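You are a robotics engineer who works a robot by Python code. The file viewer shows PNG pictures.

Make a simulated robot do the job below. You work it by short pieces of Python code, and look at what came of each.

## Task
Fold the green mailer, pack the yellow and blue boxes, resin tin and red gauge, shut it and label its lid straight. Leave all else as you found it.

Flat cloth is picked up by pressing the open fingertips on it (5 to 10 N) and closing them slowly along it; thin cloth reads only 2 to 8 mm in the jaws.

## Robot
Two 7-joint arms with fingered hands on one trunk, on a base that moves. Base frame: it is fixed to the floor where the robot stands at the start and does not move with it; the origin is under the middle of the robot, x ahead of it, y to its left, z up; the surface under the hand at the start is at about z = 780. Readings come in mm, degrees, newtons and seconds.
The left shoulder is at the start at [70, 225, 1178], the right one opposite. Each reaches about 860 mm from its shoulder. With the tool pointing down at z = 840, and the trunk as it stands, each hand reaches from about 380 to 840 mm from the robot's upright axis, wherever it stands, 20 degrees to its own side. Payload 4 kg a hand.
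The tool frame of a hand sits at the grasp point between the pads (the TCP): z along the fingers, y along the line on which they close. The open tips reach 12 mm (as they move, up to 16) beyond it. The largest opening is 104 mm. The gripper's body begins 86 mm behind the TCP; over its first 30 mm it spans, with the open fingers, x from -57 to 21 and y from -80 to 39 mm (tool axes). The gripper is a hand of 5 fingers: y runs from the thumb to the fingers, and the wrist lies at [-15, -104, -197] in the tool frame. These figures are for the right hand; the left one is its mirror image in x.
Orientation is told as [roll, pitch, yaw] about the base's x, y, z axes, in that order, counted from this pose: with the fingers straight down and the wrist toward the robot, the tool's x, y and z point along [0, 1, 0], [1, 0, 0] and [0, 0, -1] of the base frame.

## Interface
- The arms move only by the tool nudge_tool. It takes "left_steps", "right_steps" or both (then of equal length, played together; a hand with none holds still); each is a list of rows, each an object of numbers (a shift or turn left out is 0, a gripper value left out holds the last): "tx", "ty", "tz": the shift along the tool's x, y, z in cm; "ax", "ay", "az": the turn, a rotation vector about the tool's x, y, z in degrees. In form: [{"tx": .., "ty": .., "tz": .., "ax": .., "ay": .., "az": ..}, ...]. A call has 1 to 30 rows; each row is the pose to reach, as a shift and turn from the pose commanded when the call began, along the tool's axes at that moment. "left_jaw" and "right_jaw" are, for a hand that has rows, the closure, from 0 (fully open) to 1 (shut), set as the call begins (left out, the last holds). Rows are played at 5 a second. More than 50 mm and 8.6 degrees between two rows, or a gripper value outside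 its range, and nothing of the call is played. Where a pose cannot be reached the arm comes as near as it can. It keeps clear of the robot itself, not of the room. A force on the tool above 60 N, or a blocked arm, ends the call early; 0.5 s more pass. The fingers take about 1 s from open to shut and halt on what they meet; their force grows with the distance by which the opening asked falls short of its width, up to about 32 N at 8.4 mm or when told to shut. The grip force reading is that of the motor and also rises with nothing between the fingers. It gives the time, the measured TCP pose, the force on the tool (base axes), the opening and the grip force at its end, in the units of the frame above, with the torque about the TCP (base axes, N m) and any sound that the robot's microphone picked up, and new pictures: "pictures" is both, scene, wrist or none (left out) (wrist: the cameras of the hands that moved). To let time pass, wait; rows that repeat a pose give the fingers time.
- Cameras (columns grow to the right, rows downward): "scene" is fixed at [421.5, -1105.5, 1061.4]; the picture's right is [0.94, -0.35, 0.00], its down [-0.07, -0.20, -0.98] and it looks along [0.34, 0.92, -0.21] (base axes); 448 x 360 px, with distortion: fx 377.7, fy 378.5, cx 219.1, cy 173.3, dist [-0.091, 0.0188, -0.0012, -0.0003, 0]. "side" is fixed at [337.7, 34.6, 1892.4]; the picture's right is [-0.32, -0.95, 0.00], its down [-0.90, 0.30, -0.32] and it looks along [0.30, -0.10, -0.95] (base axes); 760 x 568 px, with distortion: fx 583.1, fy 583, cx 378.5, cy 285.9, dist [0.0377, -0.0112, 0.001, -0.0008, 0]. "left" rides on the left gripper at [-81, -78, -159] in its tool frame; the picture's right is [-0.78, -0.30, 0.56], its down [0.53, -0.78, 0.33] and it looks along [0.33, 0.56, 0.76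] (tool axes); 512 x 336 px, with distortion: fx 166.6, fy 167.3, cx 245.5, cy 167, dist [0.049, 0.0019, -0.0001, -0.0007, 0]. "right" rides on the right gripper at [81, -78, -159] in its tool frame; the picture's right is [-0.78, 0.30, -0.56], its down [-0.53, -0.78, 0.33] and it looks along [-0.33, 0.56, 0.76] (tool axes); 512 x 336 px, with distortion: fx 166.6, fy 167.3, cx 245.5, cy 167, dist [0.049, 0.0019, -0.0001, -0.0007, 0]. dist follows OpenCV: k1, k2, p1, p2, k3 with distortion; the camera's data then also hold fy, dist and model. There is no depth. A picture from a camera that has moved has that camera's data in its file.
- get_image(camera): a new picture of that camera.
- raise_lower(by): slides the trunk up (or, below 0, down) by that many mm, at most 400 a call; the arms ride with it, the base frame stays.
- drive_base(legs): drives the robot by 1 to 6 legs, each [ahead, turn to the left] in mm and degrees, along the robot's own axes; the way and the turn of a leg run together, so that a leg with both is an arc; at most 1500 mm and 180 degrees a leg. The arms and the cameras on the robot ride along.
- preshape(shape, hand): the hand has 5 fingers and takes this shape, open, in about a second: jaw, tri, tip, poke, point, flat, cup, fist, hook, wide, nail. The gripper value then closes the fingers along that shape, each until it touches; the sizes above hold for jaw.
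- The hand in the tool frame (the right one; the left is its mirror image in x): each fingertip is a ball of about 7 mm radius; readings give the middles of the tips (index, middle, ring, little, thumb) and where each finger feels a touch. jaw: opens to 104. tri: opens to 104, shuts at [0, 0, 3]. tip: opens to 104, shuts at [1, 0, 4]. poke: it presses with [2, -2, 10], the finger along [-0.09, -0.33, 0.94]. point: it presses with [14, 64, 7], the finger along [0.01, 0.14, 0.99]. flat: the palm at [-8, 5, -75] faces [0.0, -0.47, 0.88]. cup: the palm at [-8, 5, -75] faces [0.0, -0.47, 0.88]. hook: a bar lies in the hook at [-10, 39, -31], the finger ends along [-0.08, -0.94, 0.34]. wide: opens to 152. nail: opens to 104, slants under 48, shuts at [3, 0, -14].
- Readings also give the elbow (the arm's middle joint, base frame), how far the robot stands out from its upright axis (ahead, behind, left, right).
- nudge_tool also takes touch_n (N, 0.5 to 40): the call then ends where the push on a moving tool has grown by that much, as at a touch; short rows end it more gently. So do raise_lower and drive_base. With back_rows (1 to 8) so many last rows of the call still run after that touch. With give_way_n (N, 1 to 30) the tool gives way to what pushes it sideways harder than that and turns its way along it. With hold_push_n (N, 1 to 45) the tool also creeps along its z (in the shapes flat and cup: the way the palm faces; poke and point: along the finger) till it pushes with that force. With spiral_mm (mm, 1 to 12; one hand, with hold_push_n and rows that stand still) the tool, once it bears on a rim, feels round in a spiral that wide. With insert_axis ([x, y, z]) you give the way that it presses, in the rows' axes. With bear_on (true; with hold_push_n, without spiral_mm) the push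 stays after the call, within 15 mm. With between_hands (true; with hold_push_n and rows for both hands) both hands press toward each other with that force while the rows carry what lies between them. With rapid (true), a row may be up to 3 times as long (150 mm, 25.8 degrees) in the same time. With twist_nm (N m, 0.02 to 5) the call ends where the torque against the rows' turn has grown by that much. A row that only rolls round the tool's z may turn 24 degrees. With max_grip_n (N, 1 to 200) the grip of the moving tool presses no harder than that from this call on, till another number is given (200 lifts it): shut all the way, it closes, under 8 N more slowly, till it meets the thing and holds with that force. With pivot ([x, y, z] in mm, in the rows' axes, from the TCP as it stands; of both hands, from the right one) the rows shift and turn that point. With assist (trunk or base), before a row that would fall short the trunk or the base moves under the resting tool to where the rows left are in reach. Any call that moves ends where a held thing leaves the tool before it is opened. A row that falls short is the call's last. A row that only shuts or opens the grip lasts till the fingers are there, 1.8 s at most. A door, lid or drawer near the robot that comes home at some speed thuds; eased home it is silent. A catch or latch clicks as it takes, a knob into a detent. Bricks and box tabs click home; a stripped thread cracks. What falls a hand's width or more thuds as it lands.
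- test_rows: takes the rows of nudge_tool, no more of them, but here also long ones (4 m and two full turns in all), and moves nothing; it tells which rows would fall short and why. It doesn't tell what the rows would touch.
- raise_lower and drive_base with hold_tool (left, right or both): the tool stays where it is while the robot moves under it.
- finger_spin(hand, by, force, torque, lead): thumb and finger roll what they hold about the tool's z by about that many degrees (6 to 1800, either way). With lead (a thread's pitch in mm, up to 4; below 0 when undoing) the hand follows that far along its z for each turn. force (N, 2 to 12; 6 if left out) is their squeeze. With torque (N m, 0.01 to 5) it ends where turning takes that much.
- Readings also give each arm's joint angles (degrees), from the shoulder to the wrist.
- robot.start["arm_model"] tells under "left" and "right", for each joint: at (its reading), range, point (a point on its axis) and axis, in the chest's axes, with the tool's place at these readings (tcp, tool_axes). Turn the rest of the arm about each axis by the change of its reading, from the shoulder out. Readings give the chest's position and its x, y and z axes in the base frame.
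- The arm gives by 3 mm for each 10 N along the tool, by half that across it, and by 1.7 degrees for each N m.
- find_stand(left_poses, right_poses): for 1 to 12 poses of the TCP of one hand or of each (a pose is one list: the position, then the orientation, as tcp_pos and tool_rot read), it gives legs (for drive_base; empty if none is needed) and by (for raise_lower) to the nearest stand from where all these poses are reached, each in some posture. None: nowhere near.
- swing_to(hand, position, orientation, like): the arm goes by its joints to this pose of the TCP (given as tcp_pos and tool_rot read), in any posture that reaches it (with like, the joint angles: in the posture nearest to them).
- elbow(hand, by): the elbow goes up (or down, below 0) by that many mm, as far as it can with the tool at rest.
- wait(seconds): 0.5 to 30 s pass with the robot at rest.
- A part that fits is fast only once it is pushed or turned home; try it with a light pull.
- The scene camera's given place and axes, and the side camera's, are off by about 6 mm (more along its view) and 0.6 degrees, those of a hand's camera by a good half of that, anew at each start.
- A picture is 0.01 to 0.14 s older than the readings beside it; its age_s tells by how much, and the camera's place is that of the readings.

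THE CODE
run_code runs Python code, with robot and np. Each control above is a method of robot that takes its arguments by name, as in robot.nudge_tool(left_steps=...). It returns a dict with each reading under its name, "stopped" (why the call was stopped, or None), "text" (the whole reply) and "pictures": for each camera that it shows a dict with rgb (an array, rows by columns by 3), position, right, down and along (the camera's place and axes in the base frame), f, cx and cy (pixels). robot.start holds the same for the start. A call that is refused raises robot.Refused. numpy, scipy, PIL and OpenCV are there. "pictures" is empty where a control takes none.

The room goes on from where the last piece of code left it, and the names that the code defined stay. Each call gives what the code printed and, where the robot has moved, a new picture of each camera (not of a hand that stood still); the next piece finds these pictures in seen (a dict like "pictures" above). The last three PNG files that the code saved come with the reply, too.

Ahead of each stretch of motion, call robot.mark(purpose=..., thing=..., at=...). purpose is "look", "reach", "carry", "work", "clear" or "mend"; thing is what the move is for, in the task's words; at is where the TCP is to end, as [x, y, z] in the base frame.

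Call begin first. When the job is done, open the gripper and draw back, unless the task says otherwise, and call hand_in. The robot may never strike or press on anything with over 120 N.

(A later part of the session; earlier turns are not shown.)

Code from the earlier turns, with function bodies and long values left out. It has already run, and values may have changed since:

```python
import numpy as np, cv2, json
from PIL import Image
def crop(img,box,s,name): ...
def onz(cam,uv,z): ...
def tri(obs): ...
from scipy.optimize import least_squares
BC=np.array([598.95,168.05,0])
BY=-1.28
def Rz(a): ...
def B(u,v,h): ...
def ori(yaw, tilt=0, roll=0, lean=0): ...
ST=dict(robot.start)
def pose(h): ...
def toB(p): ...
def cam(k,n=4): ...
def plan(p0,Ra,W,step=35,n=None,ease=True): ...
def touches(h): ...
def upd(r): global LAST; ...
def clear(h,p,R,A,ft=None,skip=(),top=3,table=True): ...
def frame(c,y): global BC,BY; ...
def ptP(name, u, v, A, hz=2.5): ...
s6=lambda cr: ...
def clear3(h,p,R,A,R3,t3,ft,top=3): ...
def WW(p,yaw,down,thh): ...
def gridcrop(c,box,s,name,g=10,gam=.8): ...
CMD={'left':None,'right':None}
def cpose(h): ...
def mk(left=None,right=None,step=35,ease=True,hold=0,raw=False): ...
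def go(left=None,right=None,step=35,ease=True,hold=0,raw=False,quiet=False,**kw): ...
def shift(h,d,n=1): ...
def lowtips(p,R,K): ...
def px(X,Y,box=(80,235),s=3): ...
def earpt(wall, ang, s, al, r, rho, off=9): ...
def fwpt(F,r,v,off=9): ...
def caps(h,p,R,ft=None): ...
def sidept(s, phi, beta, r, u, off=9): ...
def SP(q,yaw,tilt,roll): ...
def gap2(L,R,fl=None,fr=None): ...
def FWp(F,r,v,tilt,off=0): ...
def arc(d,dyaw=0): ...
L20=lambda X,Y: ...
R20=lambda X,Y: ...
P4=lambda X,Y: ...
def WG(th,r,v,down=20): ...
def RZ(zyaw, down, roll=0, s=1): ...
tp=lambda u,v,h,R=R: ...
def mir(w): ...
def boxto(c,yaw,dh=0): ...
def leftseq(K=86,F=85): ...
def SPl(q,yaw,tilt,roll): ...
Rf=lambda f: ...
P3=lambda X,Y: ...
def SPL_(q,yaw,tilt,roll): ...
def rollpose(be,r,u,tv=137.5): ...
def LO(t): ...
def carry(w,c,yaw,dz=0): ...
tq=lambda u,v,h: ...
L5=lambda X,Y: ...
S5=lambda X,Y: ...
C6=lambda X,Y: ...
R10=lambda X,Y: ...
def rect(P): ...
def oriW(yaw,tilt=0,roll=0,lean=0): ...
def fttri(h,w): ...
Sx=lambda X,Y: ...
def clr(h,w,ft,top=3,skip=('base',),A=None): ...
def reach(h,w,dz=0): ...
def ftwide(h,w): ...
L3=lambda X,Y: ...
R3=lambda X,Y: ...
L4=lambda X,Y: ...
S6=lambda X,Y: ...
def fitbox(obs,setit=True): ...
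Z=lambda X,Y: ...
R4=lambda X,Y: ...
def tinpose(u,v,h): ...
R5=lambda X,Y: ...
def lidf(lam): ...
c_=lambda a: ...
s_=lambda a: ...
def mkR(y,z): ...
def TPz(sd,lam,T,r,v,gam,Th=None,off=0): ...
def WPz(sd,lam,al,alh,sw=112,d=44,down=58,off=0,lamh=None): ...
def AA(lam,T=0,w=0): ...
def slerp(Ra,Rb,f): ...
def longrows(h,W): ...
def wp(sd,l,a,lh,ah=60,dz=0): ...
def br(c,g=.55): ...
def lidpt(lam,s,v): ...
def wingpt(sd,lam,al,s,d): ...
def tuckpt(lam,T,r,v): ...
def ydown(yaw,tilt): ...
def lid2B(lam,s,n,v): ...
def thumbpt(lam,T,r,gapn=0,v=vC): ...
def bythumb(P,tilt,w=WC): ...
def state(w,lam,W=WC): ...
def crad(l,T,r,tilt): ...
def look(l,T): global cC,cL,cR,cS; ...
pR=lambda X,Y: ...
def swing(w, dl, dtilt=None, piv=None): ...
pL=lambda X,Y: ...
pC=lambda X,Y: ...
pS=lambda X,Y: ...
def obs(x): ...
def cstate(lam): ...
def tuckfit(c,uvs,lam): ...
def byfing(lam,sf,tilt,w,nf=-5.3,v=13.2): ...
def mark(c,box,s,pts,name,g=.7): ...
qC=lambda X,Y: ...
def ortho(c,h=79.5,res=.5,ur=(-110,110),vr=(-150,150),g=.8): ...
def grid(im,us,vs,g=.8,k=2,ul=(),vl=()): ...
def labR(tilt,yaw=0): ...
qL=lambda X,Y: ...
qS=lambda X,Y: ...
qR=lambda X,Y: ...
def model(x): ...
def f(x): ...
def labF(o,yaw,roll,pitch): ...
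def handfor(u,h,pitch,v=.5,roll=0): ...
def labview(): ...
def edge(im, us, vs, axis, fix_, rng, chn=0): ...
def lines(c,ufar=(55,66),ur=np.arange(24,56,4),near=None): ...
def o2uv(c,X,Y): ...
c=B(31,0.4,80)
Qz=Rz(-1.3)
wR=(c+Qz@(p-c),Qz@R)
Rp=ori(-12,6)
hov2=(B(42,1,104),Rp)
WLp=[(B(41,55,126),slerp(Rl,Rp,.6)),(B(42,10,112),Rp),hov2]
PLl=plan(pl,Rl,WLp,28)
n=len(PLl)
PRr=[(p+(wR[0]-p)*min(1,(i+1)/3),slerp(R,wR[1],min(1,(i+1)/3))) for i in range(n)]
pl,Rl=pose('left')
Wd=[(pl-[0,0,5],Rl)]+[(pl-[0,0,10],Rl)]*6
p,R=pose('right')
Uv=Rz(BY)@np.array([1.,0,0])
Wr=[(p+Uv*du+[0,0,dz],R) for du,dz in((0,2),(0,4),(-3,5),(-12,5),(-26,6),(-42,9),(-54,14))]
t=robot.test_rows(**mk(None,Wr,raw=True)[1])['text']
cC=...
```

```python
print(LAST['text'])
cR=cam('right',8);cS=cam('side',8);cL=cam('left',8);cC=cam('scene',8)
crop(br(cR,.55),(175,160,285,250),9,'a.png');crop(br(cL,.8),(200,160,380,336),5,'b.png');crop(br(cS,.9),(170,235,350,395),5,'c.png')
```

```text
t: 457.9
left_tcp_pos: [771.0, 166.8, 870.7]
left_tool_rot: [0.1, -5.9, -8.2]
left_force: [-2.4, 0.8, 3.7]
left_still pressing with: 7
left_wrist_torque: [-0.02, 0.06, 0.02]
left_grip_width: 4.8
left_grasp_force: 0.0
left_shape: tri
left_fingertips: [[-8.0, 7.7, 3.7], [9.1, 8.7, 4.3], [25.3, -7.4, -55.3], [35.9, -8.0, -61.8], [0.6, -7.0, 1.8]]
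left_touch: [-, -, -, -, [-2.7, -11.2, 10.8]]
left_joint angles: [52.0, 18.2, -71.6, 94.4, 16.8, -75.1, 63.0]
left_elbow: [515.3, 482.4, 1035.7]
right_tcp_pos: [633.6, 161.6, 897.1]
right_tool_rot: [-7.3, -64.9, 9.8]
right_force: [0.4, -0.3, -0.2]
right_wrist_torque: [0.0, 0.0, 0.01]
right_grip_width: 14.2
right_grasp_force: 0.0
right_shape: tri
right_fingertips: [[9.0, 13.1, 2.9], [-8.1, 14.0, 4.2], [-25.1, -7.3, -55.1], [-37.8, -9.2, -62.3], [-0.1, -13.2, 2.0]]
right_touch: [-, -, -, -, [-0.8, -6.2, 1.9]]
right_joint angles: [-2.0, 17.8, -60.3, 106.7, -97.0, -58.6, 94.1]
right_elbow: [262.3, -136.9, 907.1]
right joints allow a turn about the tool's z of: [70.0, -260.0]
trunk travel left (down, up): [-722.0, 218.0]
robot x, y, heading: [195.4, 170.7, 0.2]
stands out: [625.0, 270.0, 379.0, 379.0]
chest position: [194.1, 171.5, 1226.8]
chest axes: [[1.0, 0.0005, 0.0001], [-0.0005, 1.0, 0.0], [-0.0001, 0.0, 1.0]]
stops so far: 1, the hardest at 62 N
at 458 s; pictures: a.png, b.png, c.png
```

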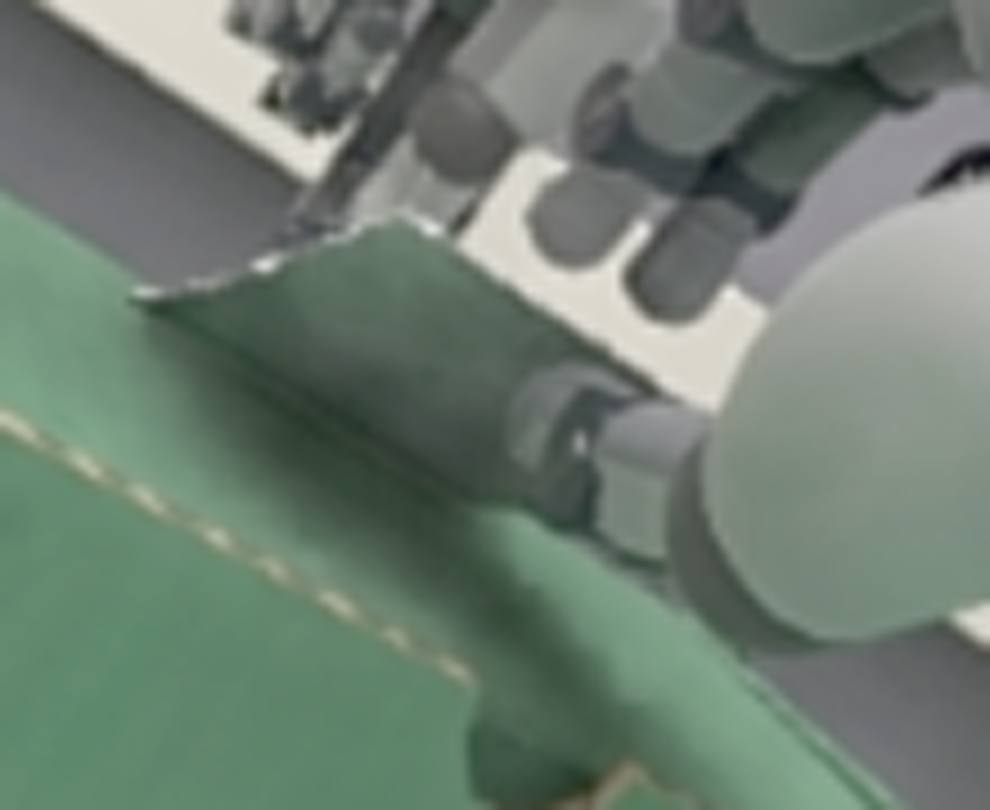

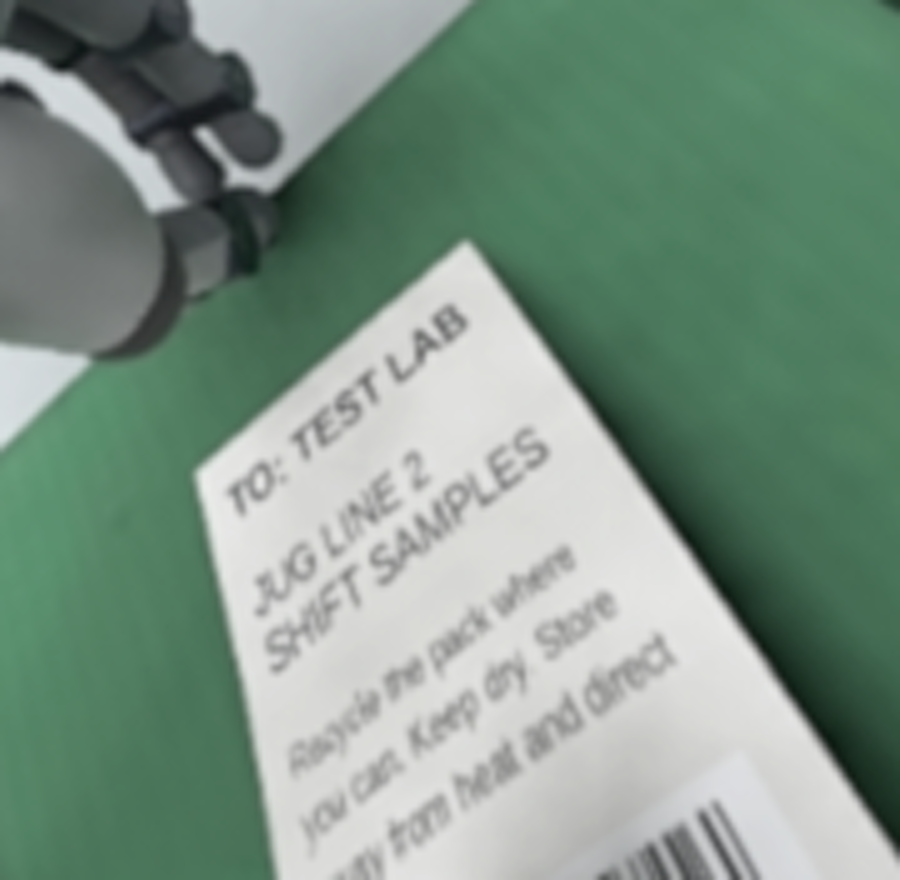

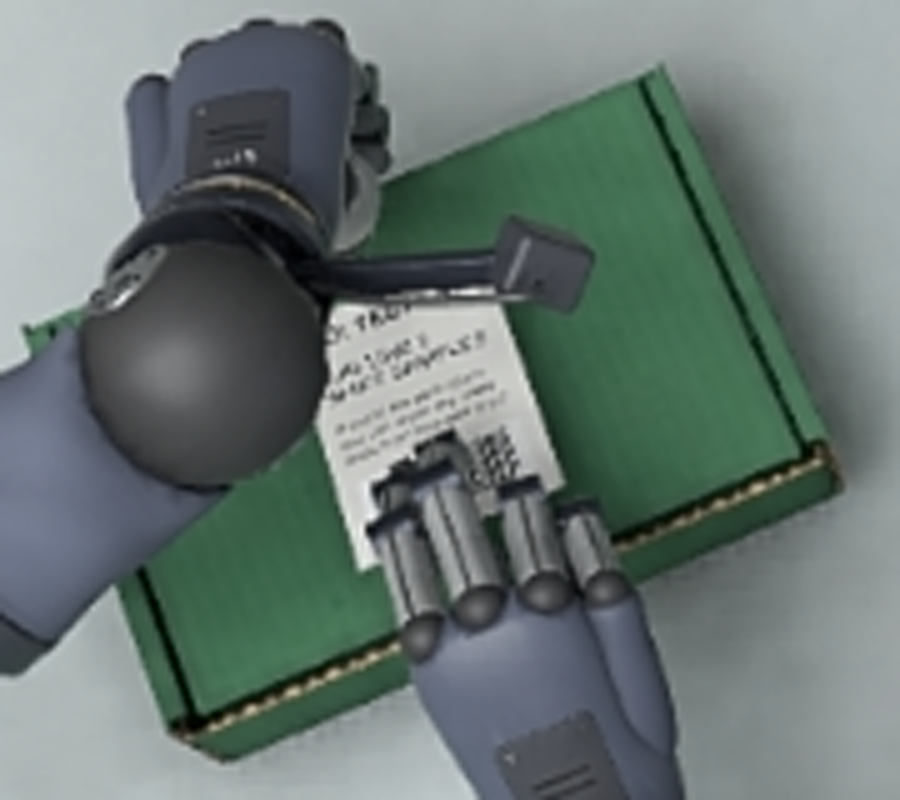

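```python
frame(B(-39,1,0)[:2],BY+2.1)
def boxfit(c,vsb,usL,usR):
    im,us,vs=ortho(c,80,.25,(-95,100),(-135,135))
    b=np.array([(v,edge(im,us,vs,'u',v,(76,92))) for v in vsb]);G=im[...,1];g=[]
    for sd,uu in((1,usL),(-1,usR)):
        for u in uu:
            i=np.argmin(abs(us-u));m=(sd*vs>110)&(sd*vs<123);pr=G[i-6:i+7].mean(0)[m];w=np.maximum(np.median(pr)-pr-.4*(np.median(pr)-pr.min()),0);g.append((u,sd,(w*vs[m]).sum()/w.sum()))
    g=np.array(g)
    s=least_squares(lambda x:np.r_[b[:,1]-(83.5+x[0]-np.radians(x[2])*b[:,0]),g[:,2]-(x[1]+np.radians(x[2])*g[:,0]+g[:,1]*(117.1+x[3])),x[3]*.3],[0,0,0,0],loss='soft_l1',f_scale=.5)
    return s.x.round(2),np.abs(s.fun).max().round(2)
xS,e=boxfit(cS,list(range(-105,-15,8)),range(-70,-25,8),range(-70,75,10));print(xS,e)
frame(B(xS[0],xS[1],0)[:2],BY+xS[2]);print(BC,BY)
xL,e=boxfit(cL,list(range(-105,-15,8))+list(range(65,106,8)),range(25,75,8),range(-30,75,10));print('left cam',xL,e)
cL2=dict(cL);cL2['position']=cL['position']-Rz(BY)@np.array([xL[0],xL[1],0])
qR=lambda X,Y:px(X,Y,(175,160),9);qL=lambda X,Y:px(X,Y,(200,160),5);qS=lambda X,Y:px(X,Y,(170,235),5)
OB=[(cS,'FL',qS(360,571)),(cS,'FR',qS(566,486)),(cL2,'BL',qL(195,472)),(cL2,'BR',qL(467,238)),(cR,'BL',qR(128,298)),(cR,'FL',qR(405,214))]
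for k in('BL','BR'): print(k,toB(onz(cL2,[o[2] for o in OB if o[1]==k and o[0] is cL2][0],860)).round(1))
q,e=tri([(cS,OB[0][2]),(cR,OB[5][2])]);print('FL',toB(q).round(1),e,'FR',toB(onz(cS,OB[1][2],q[2])).round(1))
print('right TCP',toB(pose('right')[0]).round(1),touches('right'),'left',toB(pose('left')[0]).round(1))
im=grid(*ortho(cS,80,ur=(-95,95),vr=(-130,130)),g=1.,ul=(83.5,59.7,2,-55.7,-79),vl=(-117,-38.4,0,38.4,117));Image.fromarray(im).save('a.png')
im=grid(*ortho(cL2,80,ur=(-95,95),vr=(-130,130)),g=1.,ul=(83.5,59.7,2,-55.7,-79),vl=(-117,-38.4,0,38.4,117));Image.fromarray(im).save('b.png')
```

```text
[ 0.04 -1.58  0.18 -0.04] 0.71
[690.01016709 162.89663429   0.        ] 5.876040338034491
left cam [-4.36 -1.66 -0.06 -1.5 ] 1.81
BL [45.4 38.6 80. ]
BR [ 44.  -37.1  80. ]
FL [-64.4  40.3 114.2] [0.5226519167332438, 0.794476149312714] FR [-65.6 -35.2 114.2]
right TCP [-56.2   4.5 117.1] [(4, [-57.2, 3.4, 110.7])] left [81.  -4.4 90.7]
at 458 s; pictures: a.png, b.png
```

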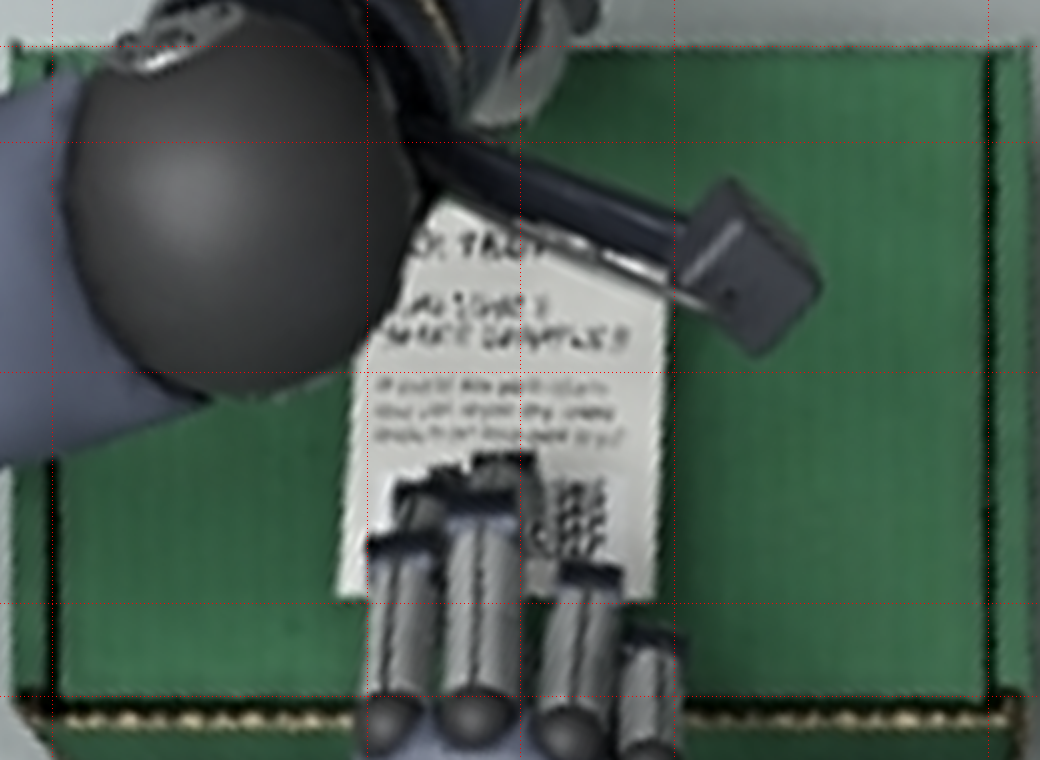

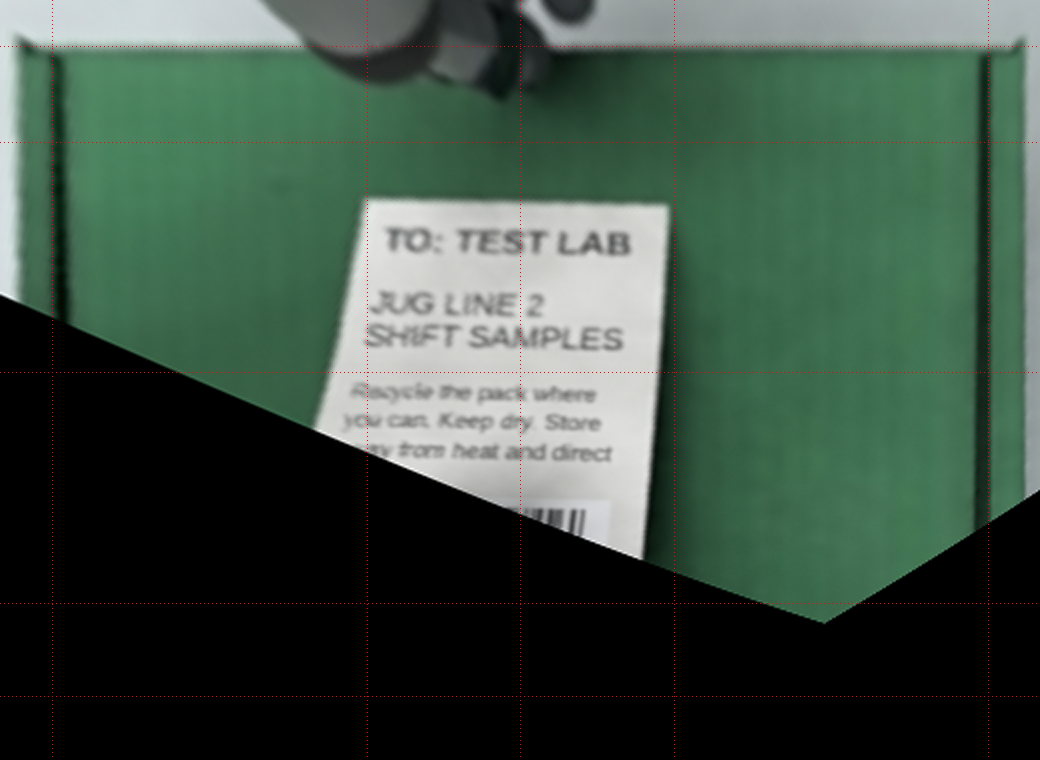

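```python
CMD['left']=None;CMD['right']=None
p,R=pose('right');pl,Rl=pose('left');Uv=Rz(BY)@np.array([1.,0,0]);Vv=Rz(BY)@np.array([0,1.,0])
tgt=(B(-43.8,2.2,104.5),Rz(1.0)@R)
PRr=[(p-[0,0,d],R) for d in (2,4,6,6.5,6.5,6.5,6.5,6.5)]
PRr+=[(PRr[-1][0]+(tgt[0]-PRr[-1][0])*f,slerp(R,tgt[1],f)) for f in (.2,.5,.8,1,1)]
Rp=ori(-14,-1);hov2=(B(39,1,106),Rp)
PLl=plan(pl,Rl,[(pl+[0,0,14],Rl),(B(60,-1,110),slerp(Rl,Rp,.6)),hov2],n=len(PRr))
print(min(gap2(a,b,None,None) for a,b in zip(PLl,PRr)))
t=robot.test_rows(**mk(PLl,PRr,raw=True)[1])['text'];print(t)
if t.startswith('every row'):
    robot.mark(purpose='mend',thing='label (back to the middle of the lid)',at=tgt[0].round().tolist())
    r=go(left=PLl,right=PRr,raw=True,right_jaw=1,max_grip_n=5)
    print(touches('right'),ST['right_fingertips'])
    cS=cam('side',8);cC=cam('scene',6);cL=cam('left',8);cR=cam('right',6)
    def labview2():
        global cL2
        xS,e=boxfit(cS,list(range(-105,-40,8)),[],range(-70,75,10));print('side',xS,e)
        xL,e=boxfit(cL,list(range(-105,-30,8))+list(range(75,106,8)),range(25,75,8),range(-30,75,10));print('left cam',xL,e)
        cL2=dict(cL);cL2['position']=cL['position']-Rz(BY)@np.array([xL[0],xL[1],0])
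        for c,n in((cS,'a.png'),(cL2,'b.png')): Image.fromarray(grid(*ortho(c,80,ur=(-95,95),vr=(-130,130)),g=1.,ul=(83.5,59.7,2,-55.7,-79),vl=(-117,-38.4,0,38.4,117))).save(n)
        crop(br(cC,.8),(110,110,210,170),10,'c.png')
    labview2()
```

```text
(27.8, 'thumb0', 'f1b')
every row is in reach
left fingertips at the last pose, as now bent (base frame): [[736.0, 160.0, 880.0], [739.0, 177.0, 880.0], [726.0, 195.0, 940.0], [727.0, 206.0, 946.0], [722.0, 171.0, 882.0]]
right fingertips at the last pose, as now bent (base frame): [[655.0, 172.0, 896.0], [657.0, 155.0, 897.0], [596.0, 134.0, 904.0], [590.0, 122.0, 906.0], [644.0, 161.0, 873.0]]
left off aim [-1.1  0.9 -1.3] 
right off aim [1.1 1.5 1.1] 
t 460.8 stopped: None
  > right_touch: [[8.3, -2.3, 2.8], [-9.0, -2.1, 3.3], -, -, [0.2, -1.5, 2.4]]
  > left joints allow a turn about the tool's z of: [180.0, -50.0]
  > right joints allow a turn about the tool's z of: [70.0, -260.0]
  > stops so far: 1, the hardest at 62 N
  left tcpB [ 38.    2.  104.7] rot [0.1, 0.7, -8.4] F [0.5, 0.2, 0.5] w 2.9 g 0.2 q [52, 19, -70, 101, 23, -84, 62] elb [518, 486, 1033]
     indexB [ 43.4  -7.6 100.9] thumbB [ 28.5   4.5 102.2]
  right tcpB [-42.6   3.6 105.6] rot [-7.3, -64.8, 10.8] F [-0.3, -0.4, -0.1] w 0.4 g 5.1 q [0, 18, -60, 104, -97, -58, 97] elb [274, -140, 908]
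     indexB [-37.7  11.5 107. ] thumbB [-44.2   2.6  97.8]
[(0, [-40.8, 11.6, 101.9]), (1, [-40.7, -5.6, 102.8]), (4, [-41.0, 3.6, 103.2])] [[8.0, 3.6, 3.4], [-9.2, 3.3, 2.8], [-25.2, -4.9, -63.8], [-36.1, -5.6, -69.3], [-0.6, -7.8, 1.9]]
side [-0.22  0.06  0.07 -0.  ] 0.24
left cam [-2.69  0.45 -0.52 -0.85] 7.29
at 461 s; pictures: scene, right, left, side, a.png, b.png, c.png
```

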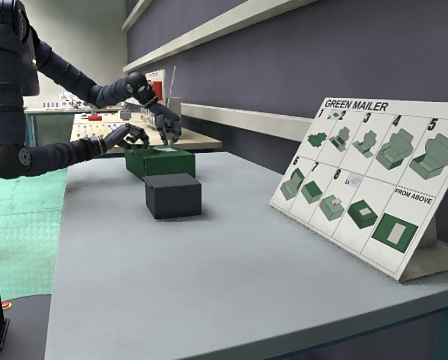

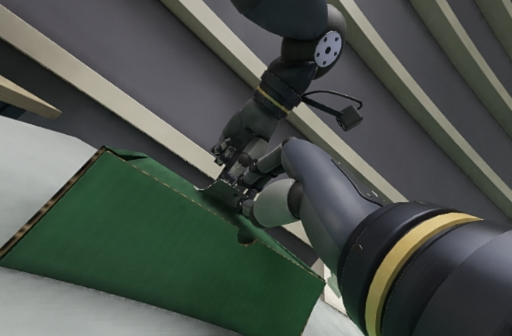

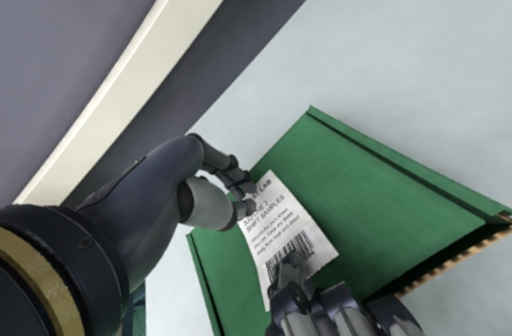

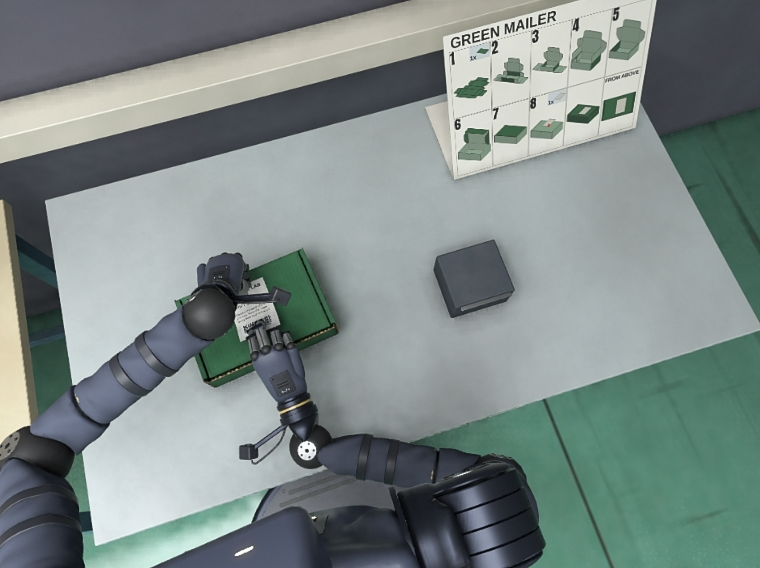

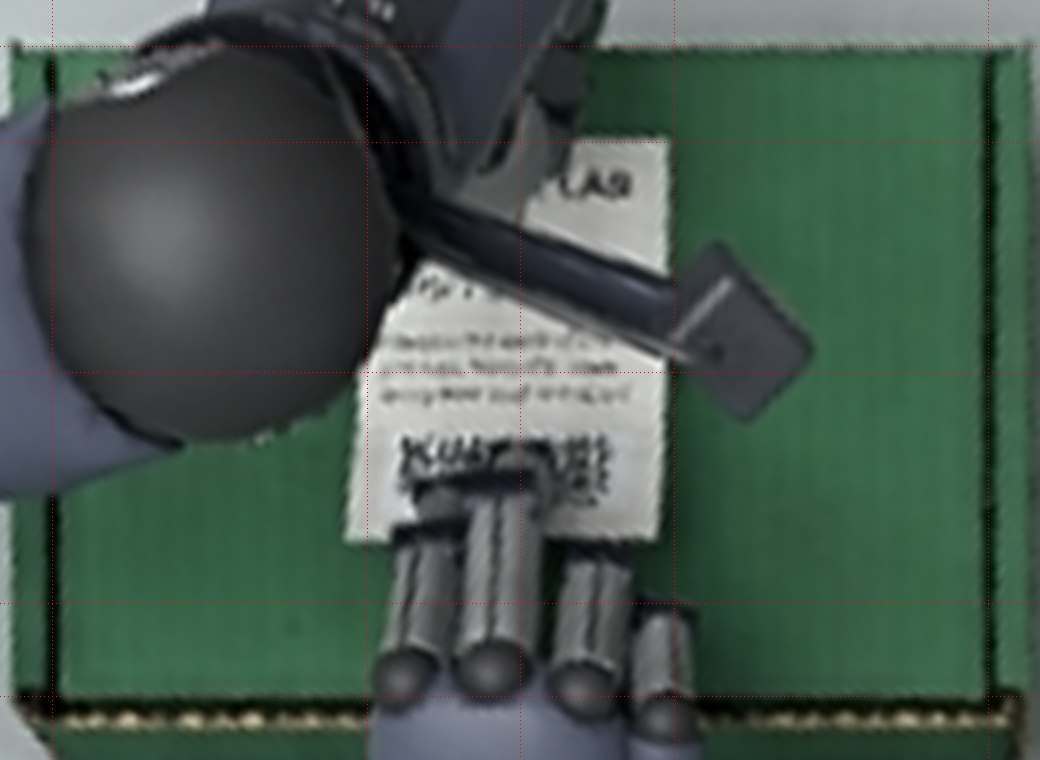

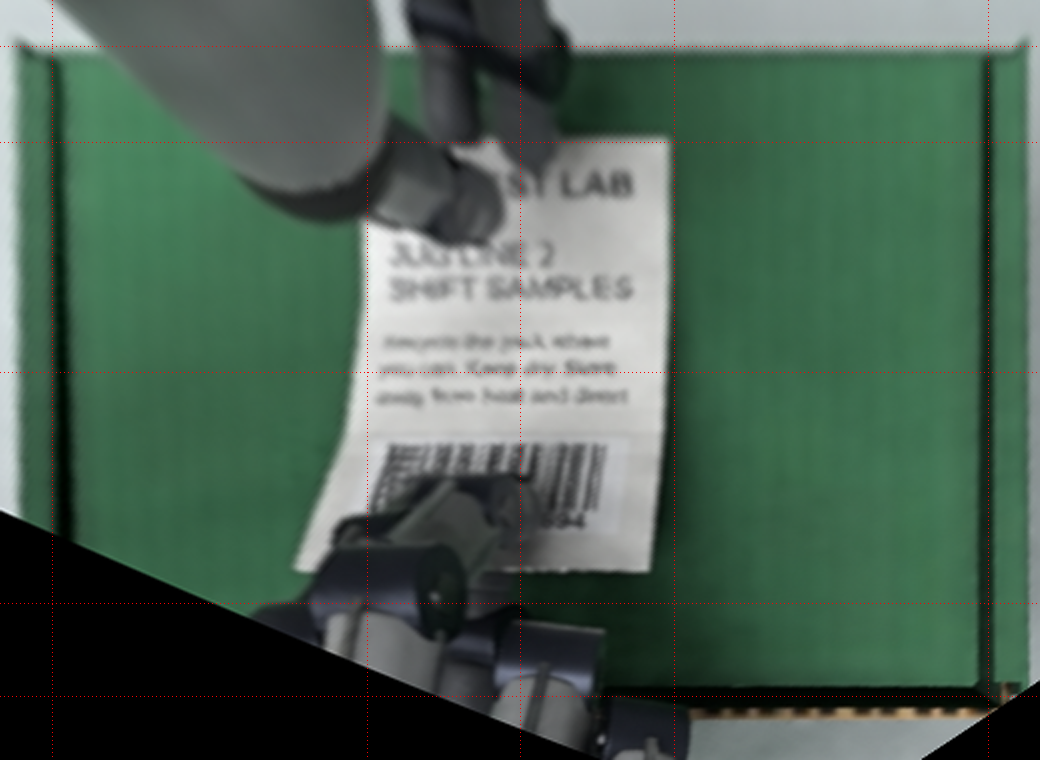

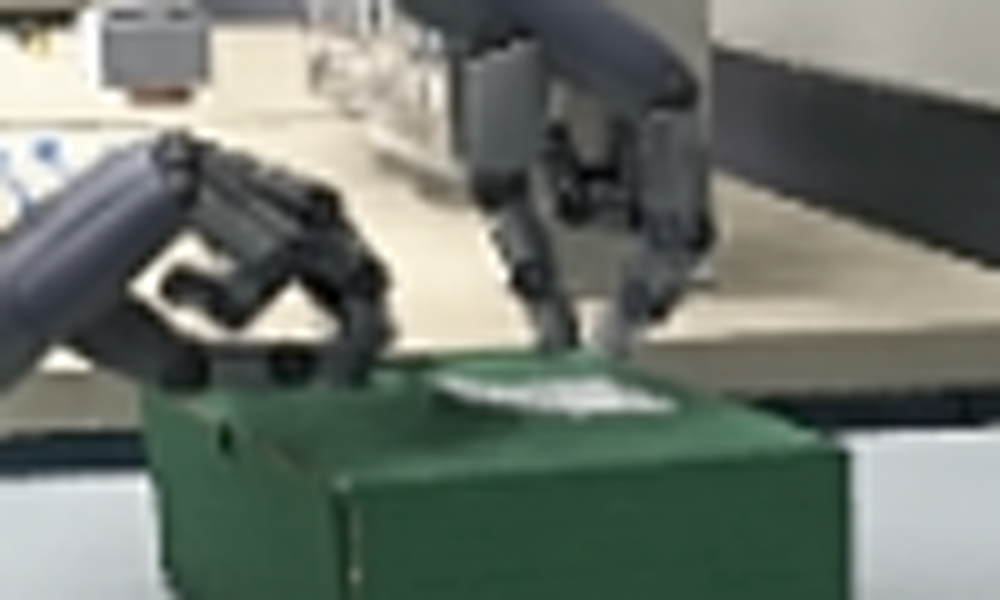

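```python
robot.mark(purpose='work',thing='label (press it onto the lid)',at=B(38,2,88).round().tolist())
CMD['left']=None;pl,Rl=pose('left')
Wd=[(pl-[0,0,6],Rl),(pl-[0,0,12],Rl)]+[(pl-[0,0,14],Rl)]*6
r=go(left=Wd,raw=True,hold_push_n=18,bear_on=True)
print(touches('left'),touches('right'),ST['right_force'])
cS=cam('side',8);cC=cam('scene',6);cL=cam('left',8);labview2()
```

```text
left off aim [1.5 0.1 0.9] 
t 462.9 stopped: None
  > left_touch: [[-4.9, 8.7, 11.4], [12.7, 5.9, 11.8], -, -, [-3.3, -14.2, 12.0]]
  > right_touch: [[8.7, -0.7, 4.1], [-8.5, -2.0, 3.3], -, -, [-0.4, -1.6, 2.2]]
  > left joints allow a turn about the tool's z of: [160.0, -60.0]
  > stops so far: 1, the hardest at 62 N
  left tcpB [39.5  2.  91.6] rot [0.0, 0.2, -8.3] F [-1.5, 2.0, 17.3] w 2.1 g 0.0 q [50, 19, -70, 99, 21, -82, 62] elb [516, 483, 1026]
     indexB [44.1 -7.1 87.5] thumbB [30.2  4.8 88.3]
[(0, [46.7, -4.9, 80.2]), (1, [48.3, 12.8, 79.8]), (4, [24.9, 2.3, 79.6])] [(0, [-40.0, 11.5, 103.0]), (1, [-41.8, -5.6, 103.1]), (4, [-42.4, 2.5, 103.4])] [1.3, -1.8, 0.2]
side [-0.28  0.05  0.1   0.  ] 0.28
left cam [-1.33 -0.39 -1.59 -0.52] 6.68
at 463 s; pictures: scene, left, side, a.png, b.png, c.png
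```

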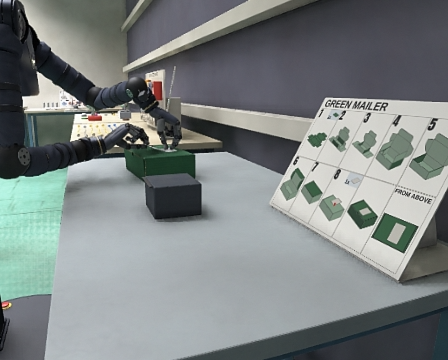

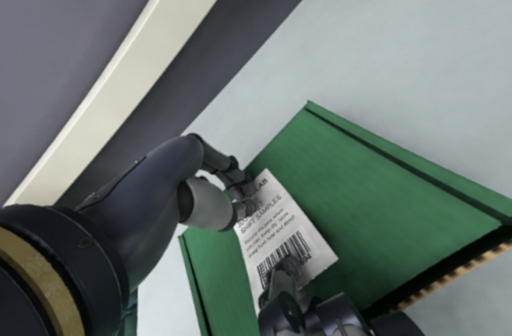

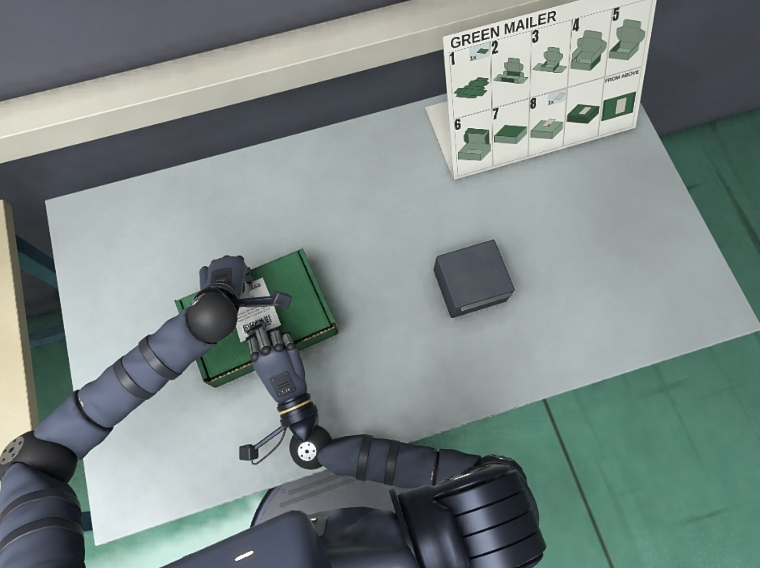

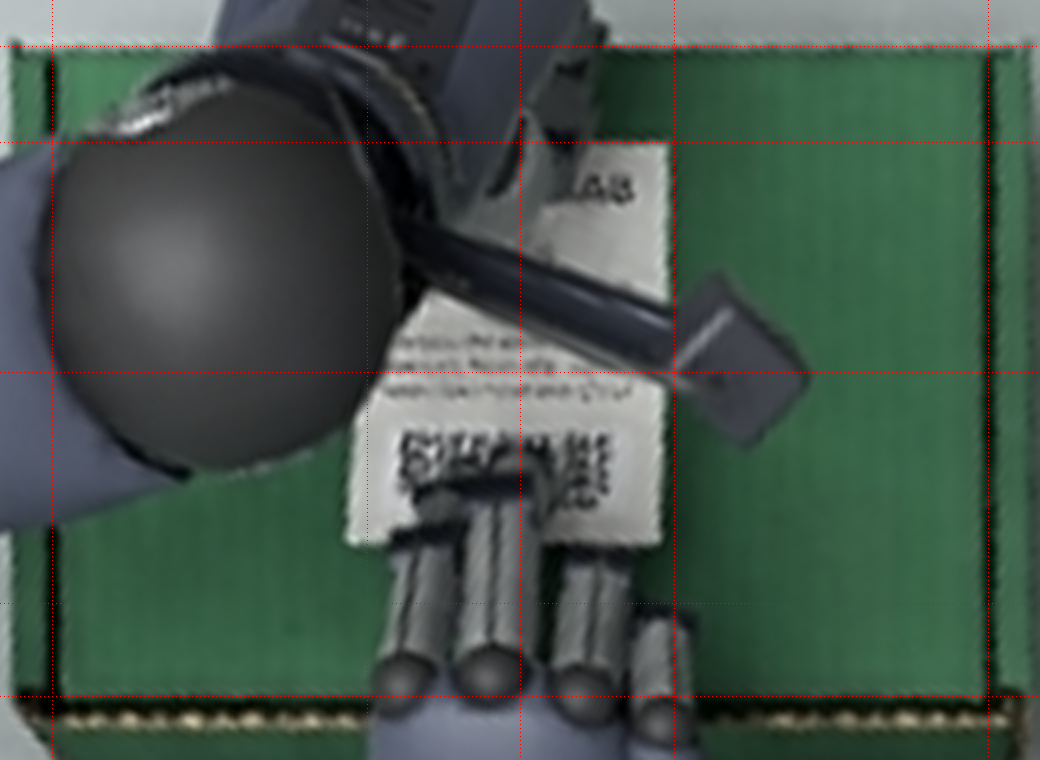

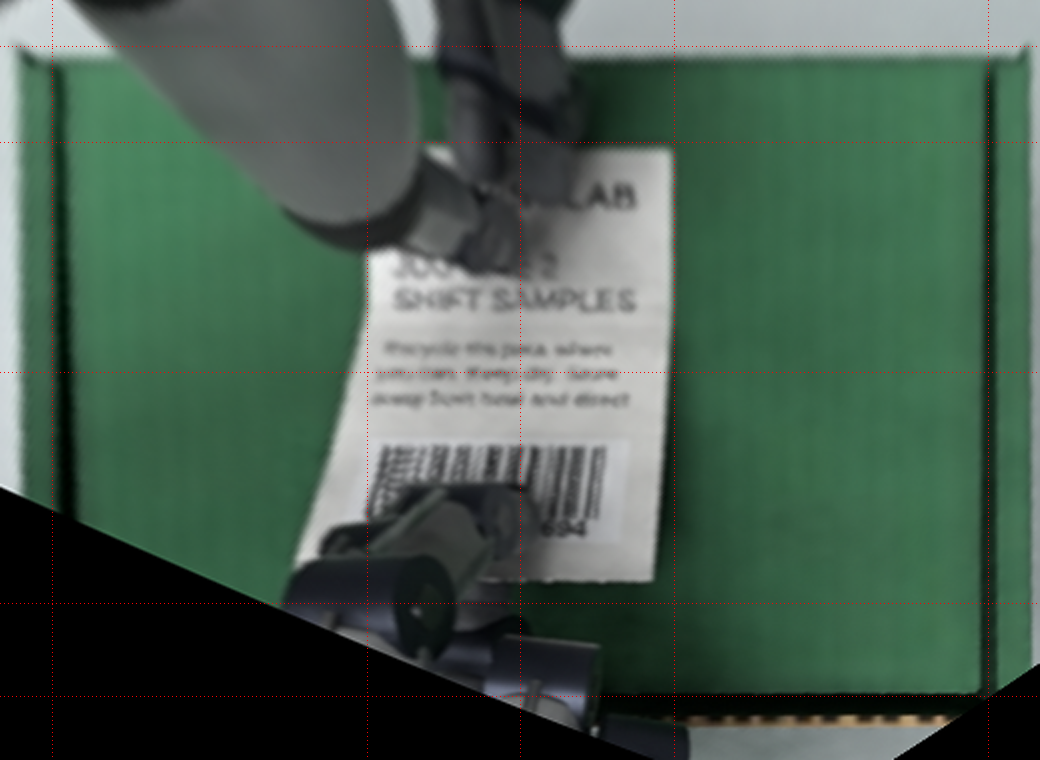

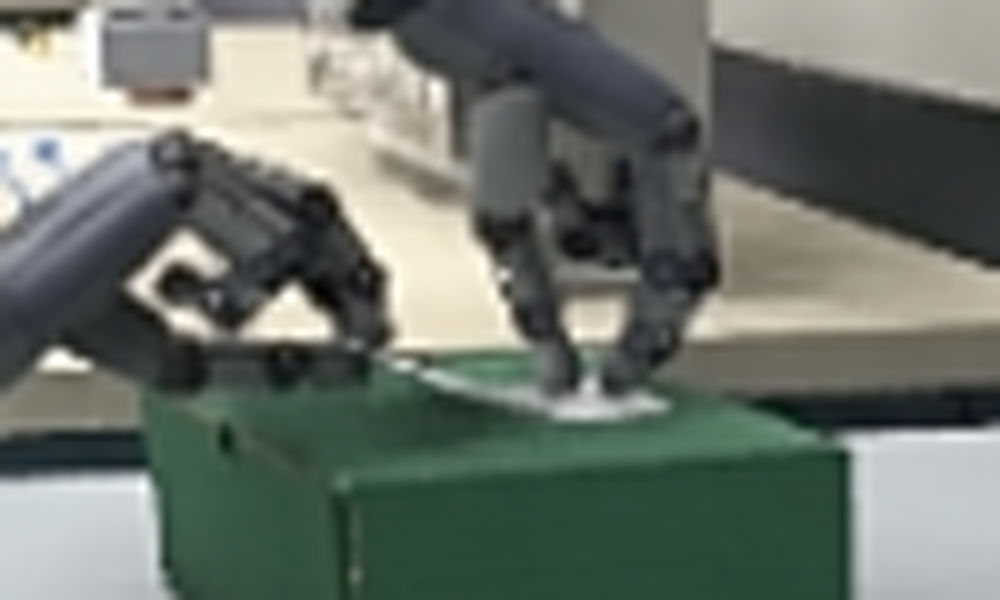

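```python
CMD['right']=None;p,R=pose('right')
robot.mark(purpose='clear',thing='label',at=B(-90,2,120).round().tolist())
Wr=[(p+Uv*du+[0,0,dz],R) for du,dz in((1,3),(2,6),(2,6),(2,6))]
r=go(right=Wr,raw=True,right_jaw=.79,max_grip_n=14)
print(touches('right'),ST['right_fingertips'],touches('left'),ST['left_force'])
cC=cam('scene',6);cR=cam('right',6);crop(br(cC,.8),(110,110,210,170),10,'c.png');crop(br(cR,.55),(175,160,285,250),9,'a.png')
```

```text
right off aim [ 0.7 -0.2  1.2] 
t 464.2 stopped: None
  > left_touch: [[-4.3, 7.0, 9.5], -, -, -, [-4.2, -3.8, 8.5]]
  > right_touch: [-, -, -, -, [-0.2, -18.6, 1.9]]
  > right joints allow a turn about the tool's z of: [70.0, -260.0]
  > stops so far: 1, the hardest at 62 N
  right tcpB [-41.    2.8 113. ] rot [-7.3, -64.9, 10.8] F [1.5, 1.3, -0.8] w 25.3 g 0.1 q [0, 18, -60, 104, -96, -57, 96] elb [276, -140, 906]
     indexB [-29.3  11.5 127.4] thumbB [-48.7   1.6  88.9]
[(4, [-47.2, 1.8, 95.4])] [[8.2, 18.3, 4.2], [-9.4, 17.7, 4.1], [-25.5, -6.3, -57.2], [-36.4, -7.7, -62.7], [-0.1, -25.1, 3.2]] [(0, [46.0, -5.7, 79.3]), (4, [35.5, -2.9, 80.3])] [1.6, -0.4, 17.4]
at 464 s; pictures: scene, right, side, c.png, a.png
```

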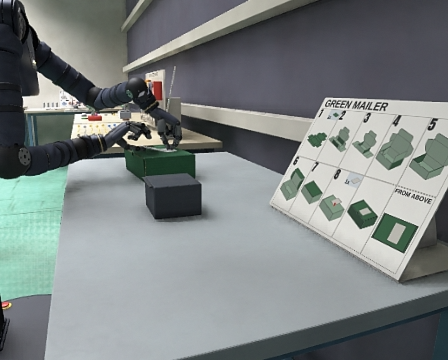

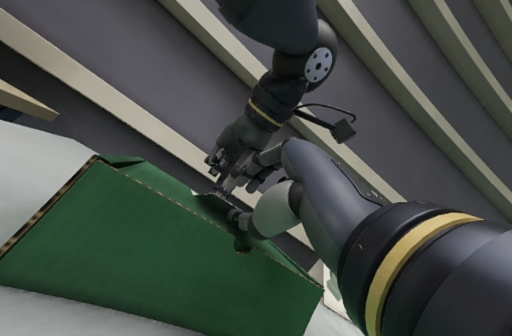

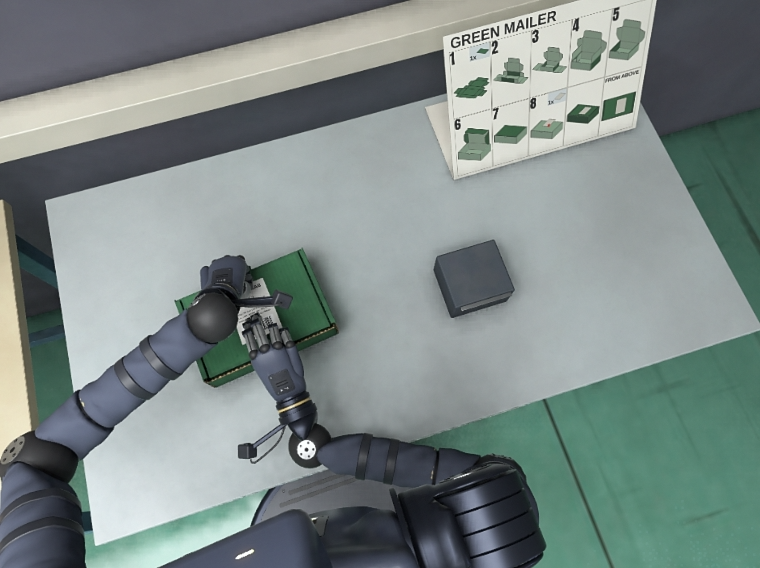

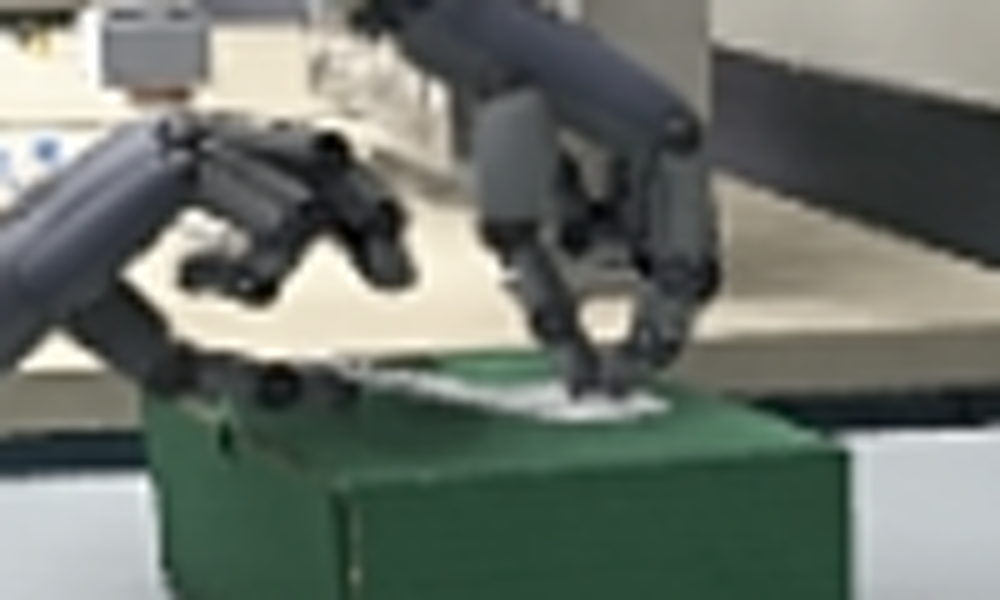

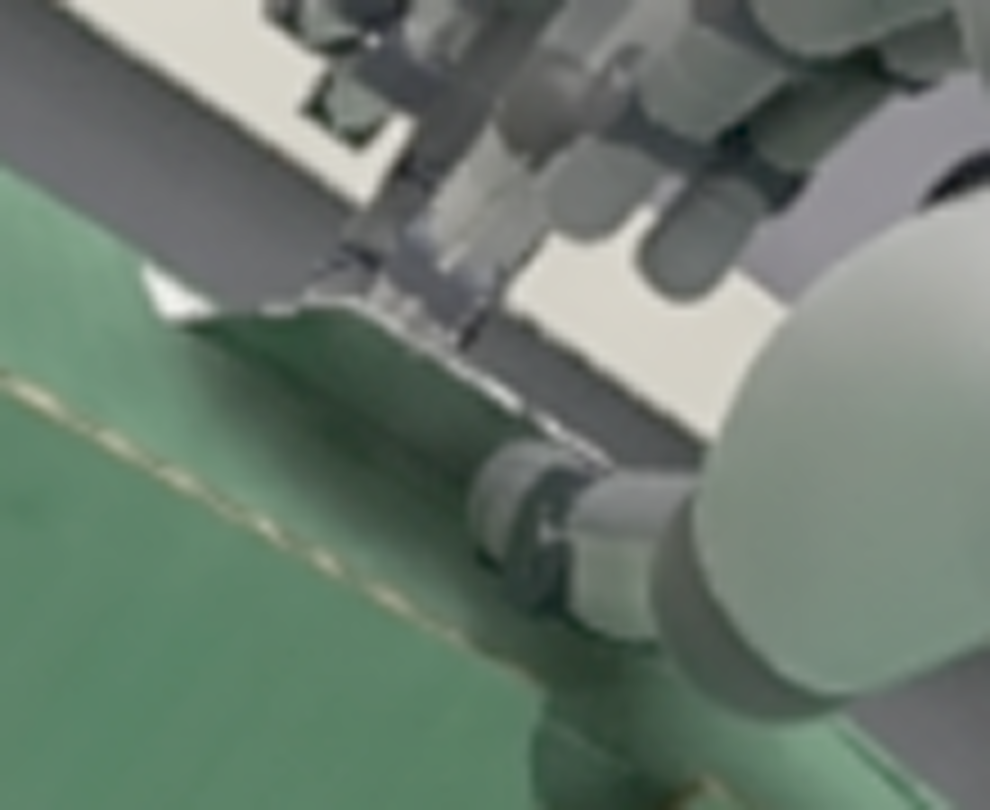

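```python
CMD['right']=None;p,R=pose('right')
Wr=[(p+Uv*du+[0,0,dz],R) for du,dz in((-3,.7),(-7,1.5),(-12,2.5),(-17,3.5),(-23,5))]
r=go(right=Wr,raw=True,touch_n=9)
print(touches('right'),touches('left'),ST['left_force'])
cS=cam('side',8);cC=cam('scene',6);cL=cam('left',8);labview2()
```

```text
right off aim [ 0.8  0.1 -0.6] 
t 466.4 stopped: None
  > left_touch: [[-5.1, 5.9, 9.0], [11.1, 3.4, 7.5], -, -, [-3.8, -5.3, 8.7]]
  > right joints allow a turn about the tool's z of: [70.0, -260.0]
  > stops so far: 1, the hardest at 62 N
  right tcpB [-63.3   2.8 117.4] rot [-7.3, -64.9, 10.8] F [-0.4, -0.2, 0.4] w 21.0 g 0.1 q [-3, 19, -61, 108, -98, -58, 95] elb [260, -144, 905]
     indexB [-51.5  11.4 131.8] thumbB [-68.8   1.6  98.9]
[] [(0, [45.1, -4.9, 80.5]), (1, [46.7, 11.4, 81.9]), (4, [34.6, -0.9, 80.8])] [0.4, 0.4, 17.6]
side [-1.33  0.04  0.24  0.  ] 0.35
left cam [-2.47  0.77 -0.82 -0.72] 9.12
at 466 s; pictures: scene, right, side, a.png, b.png, c.png
```

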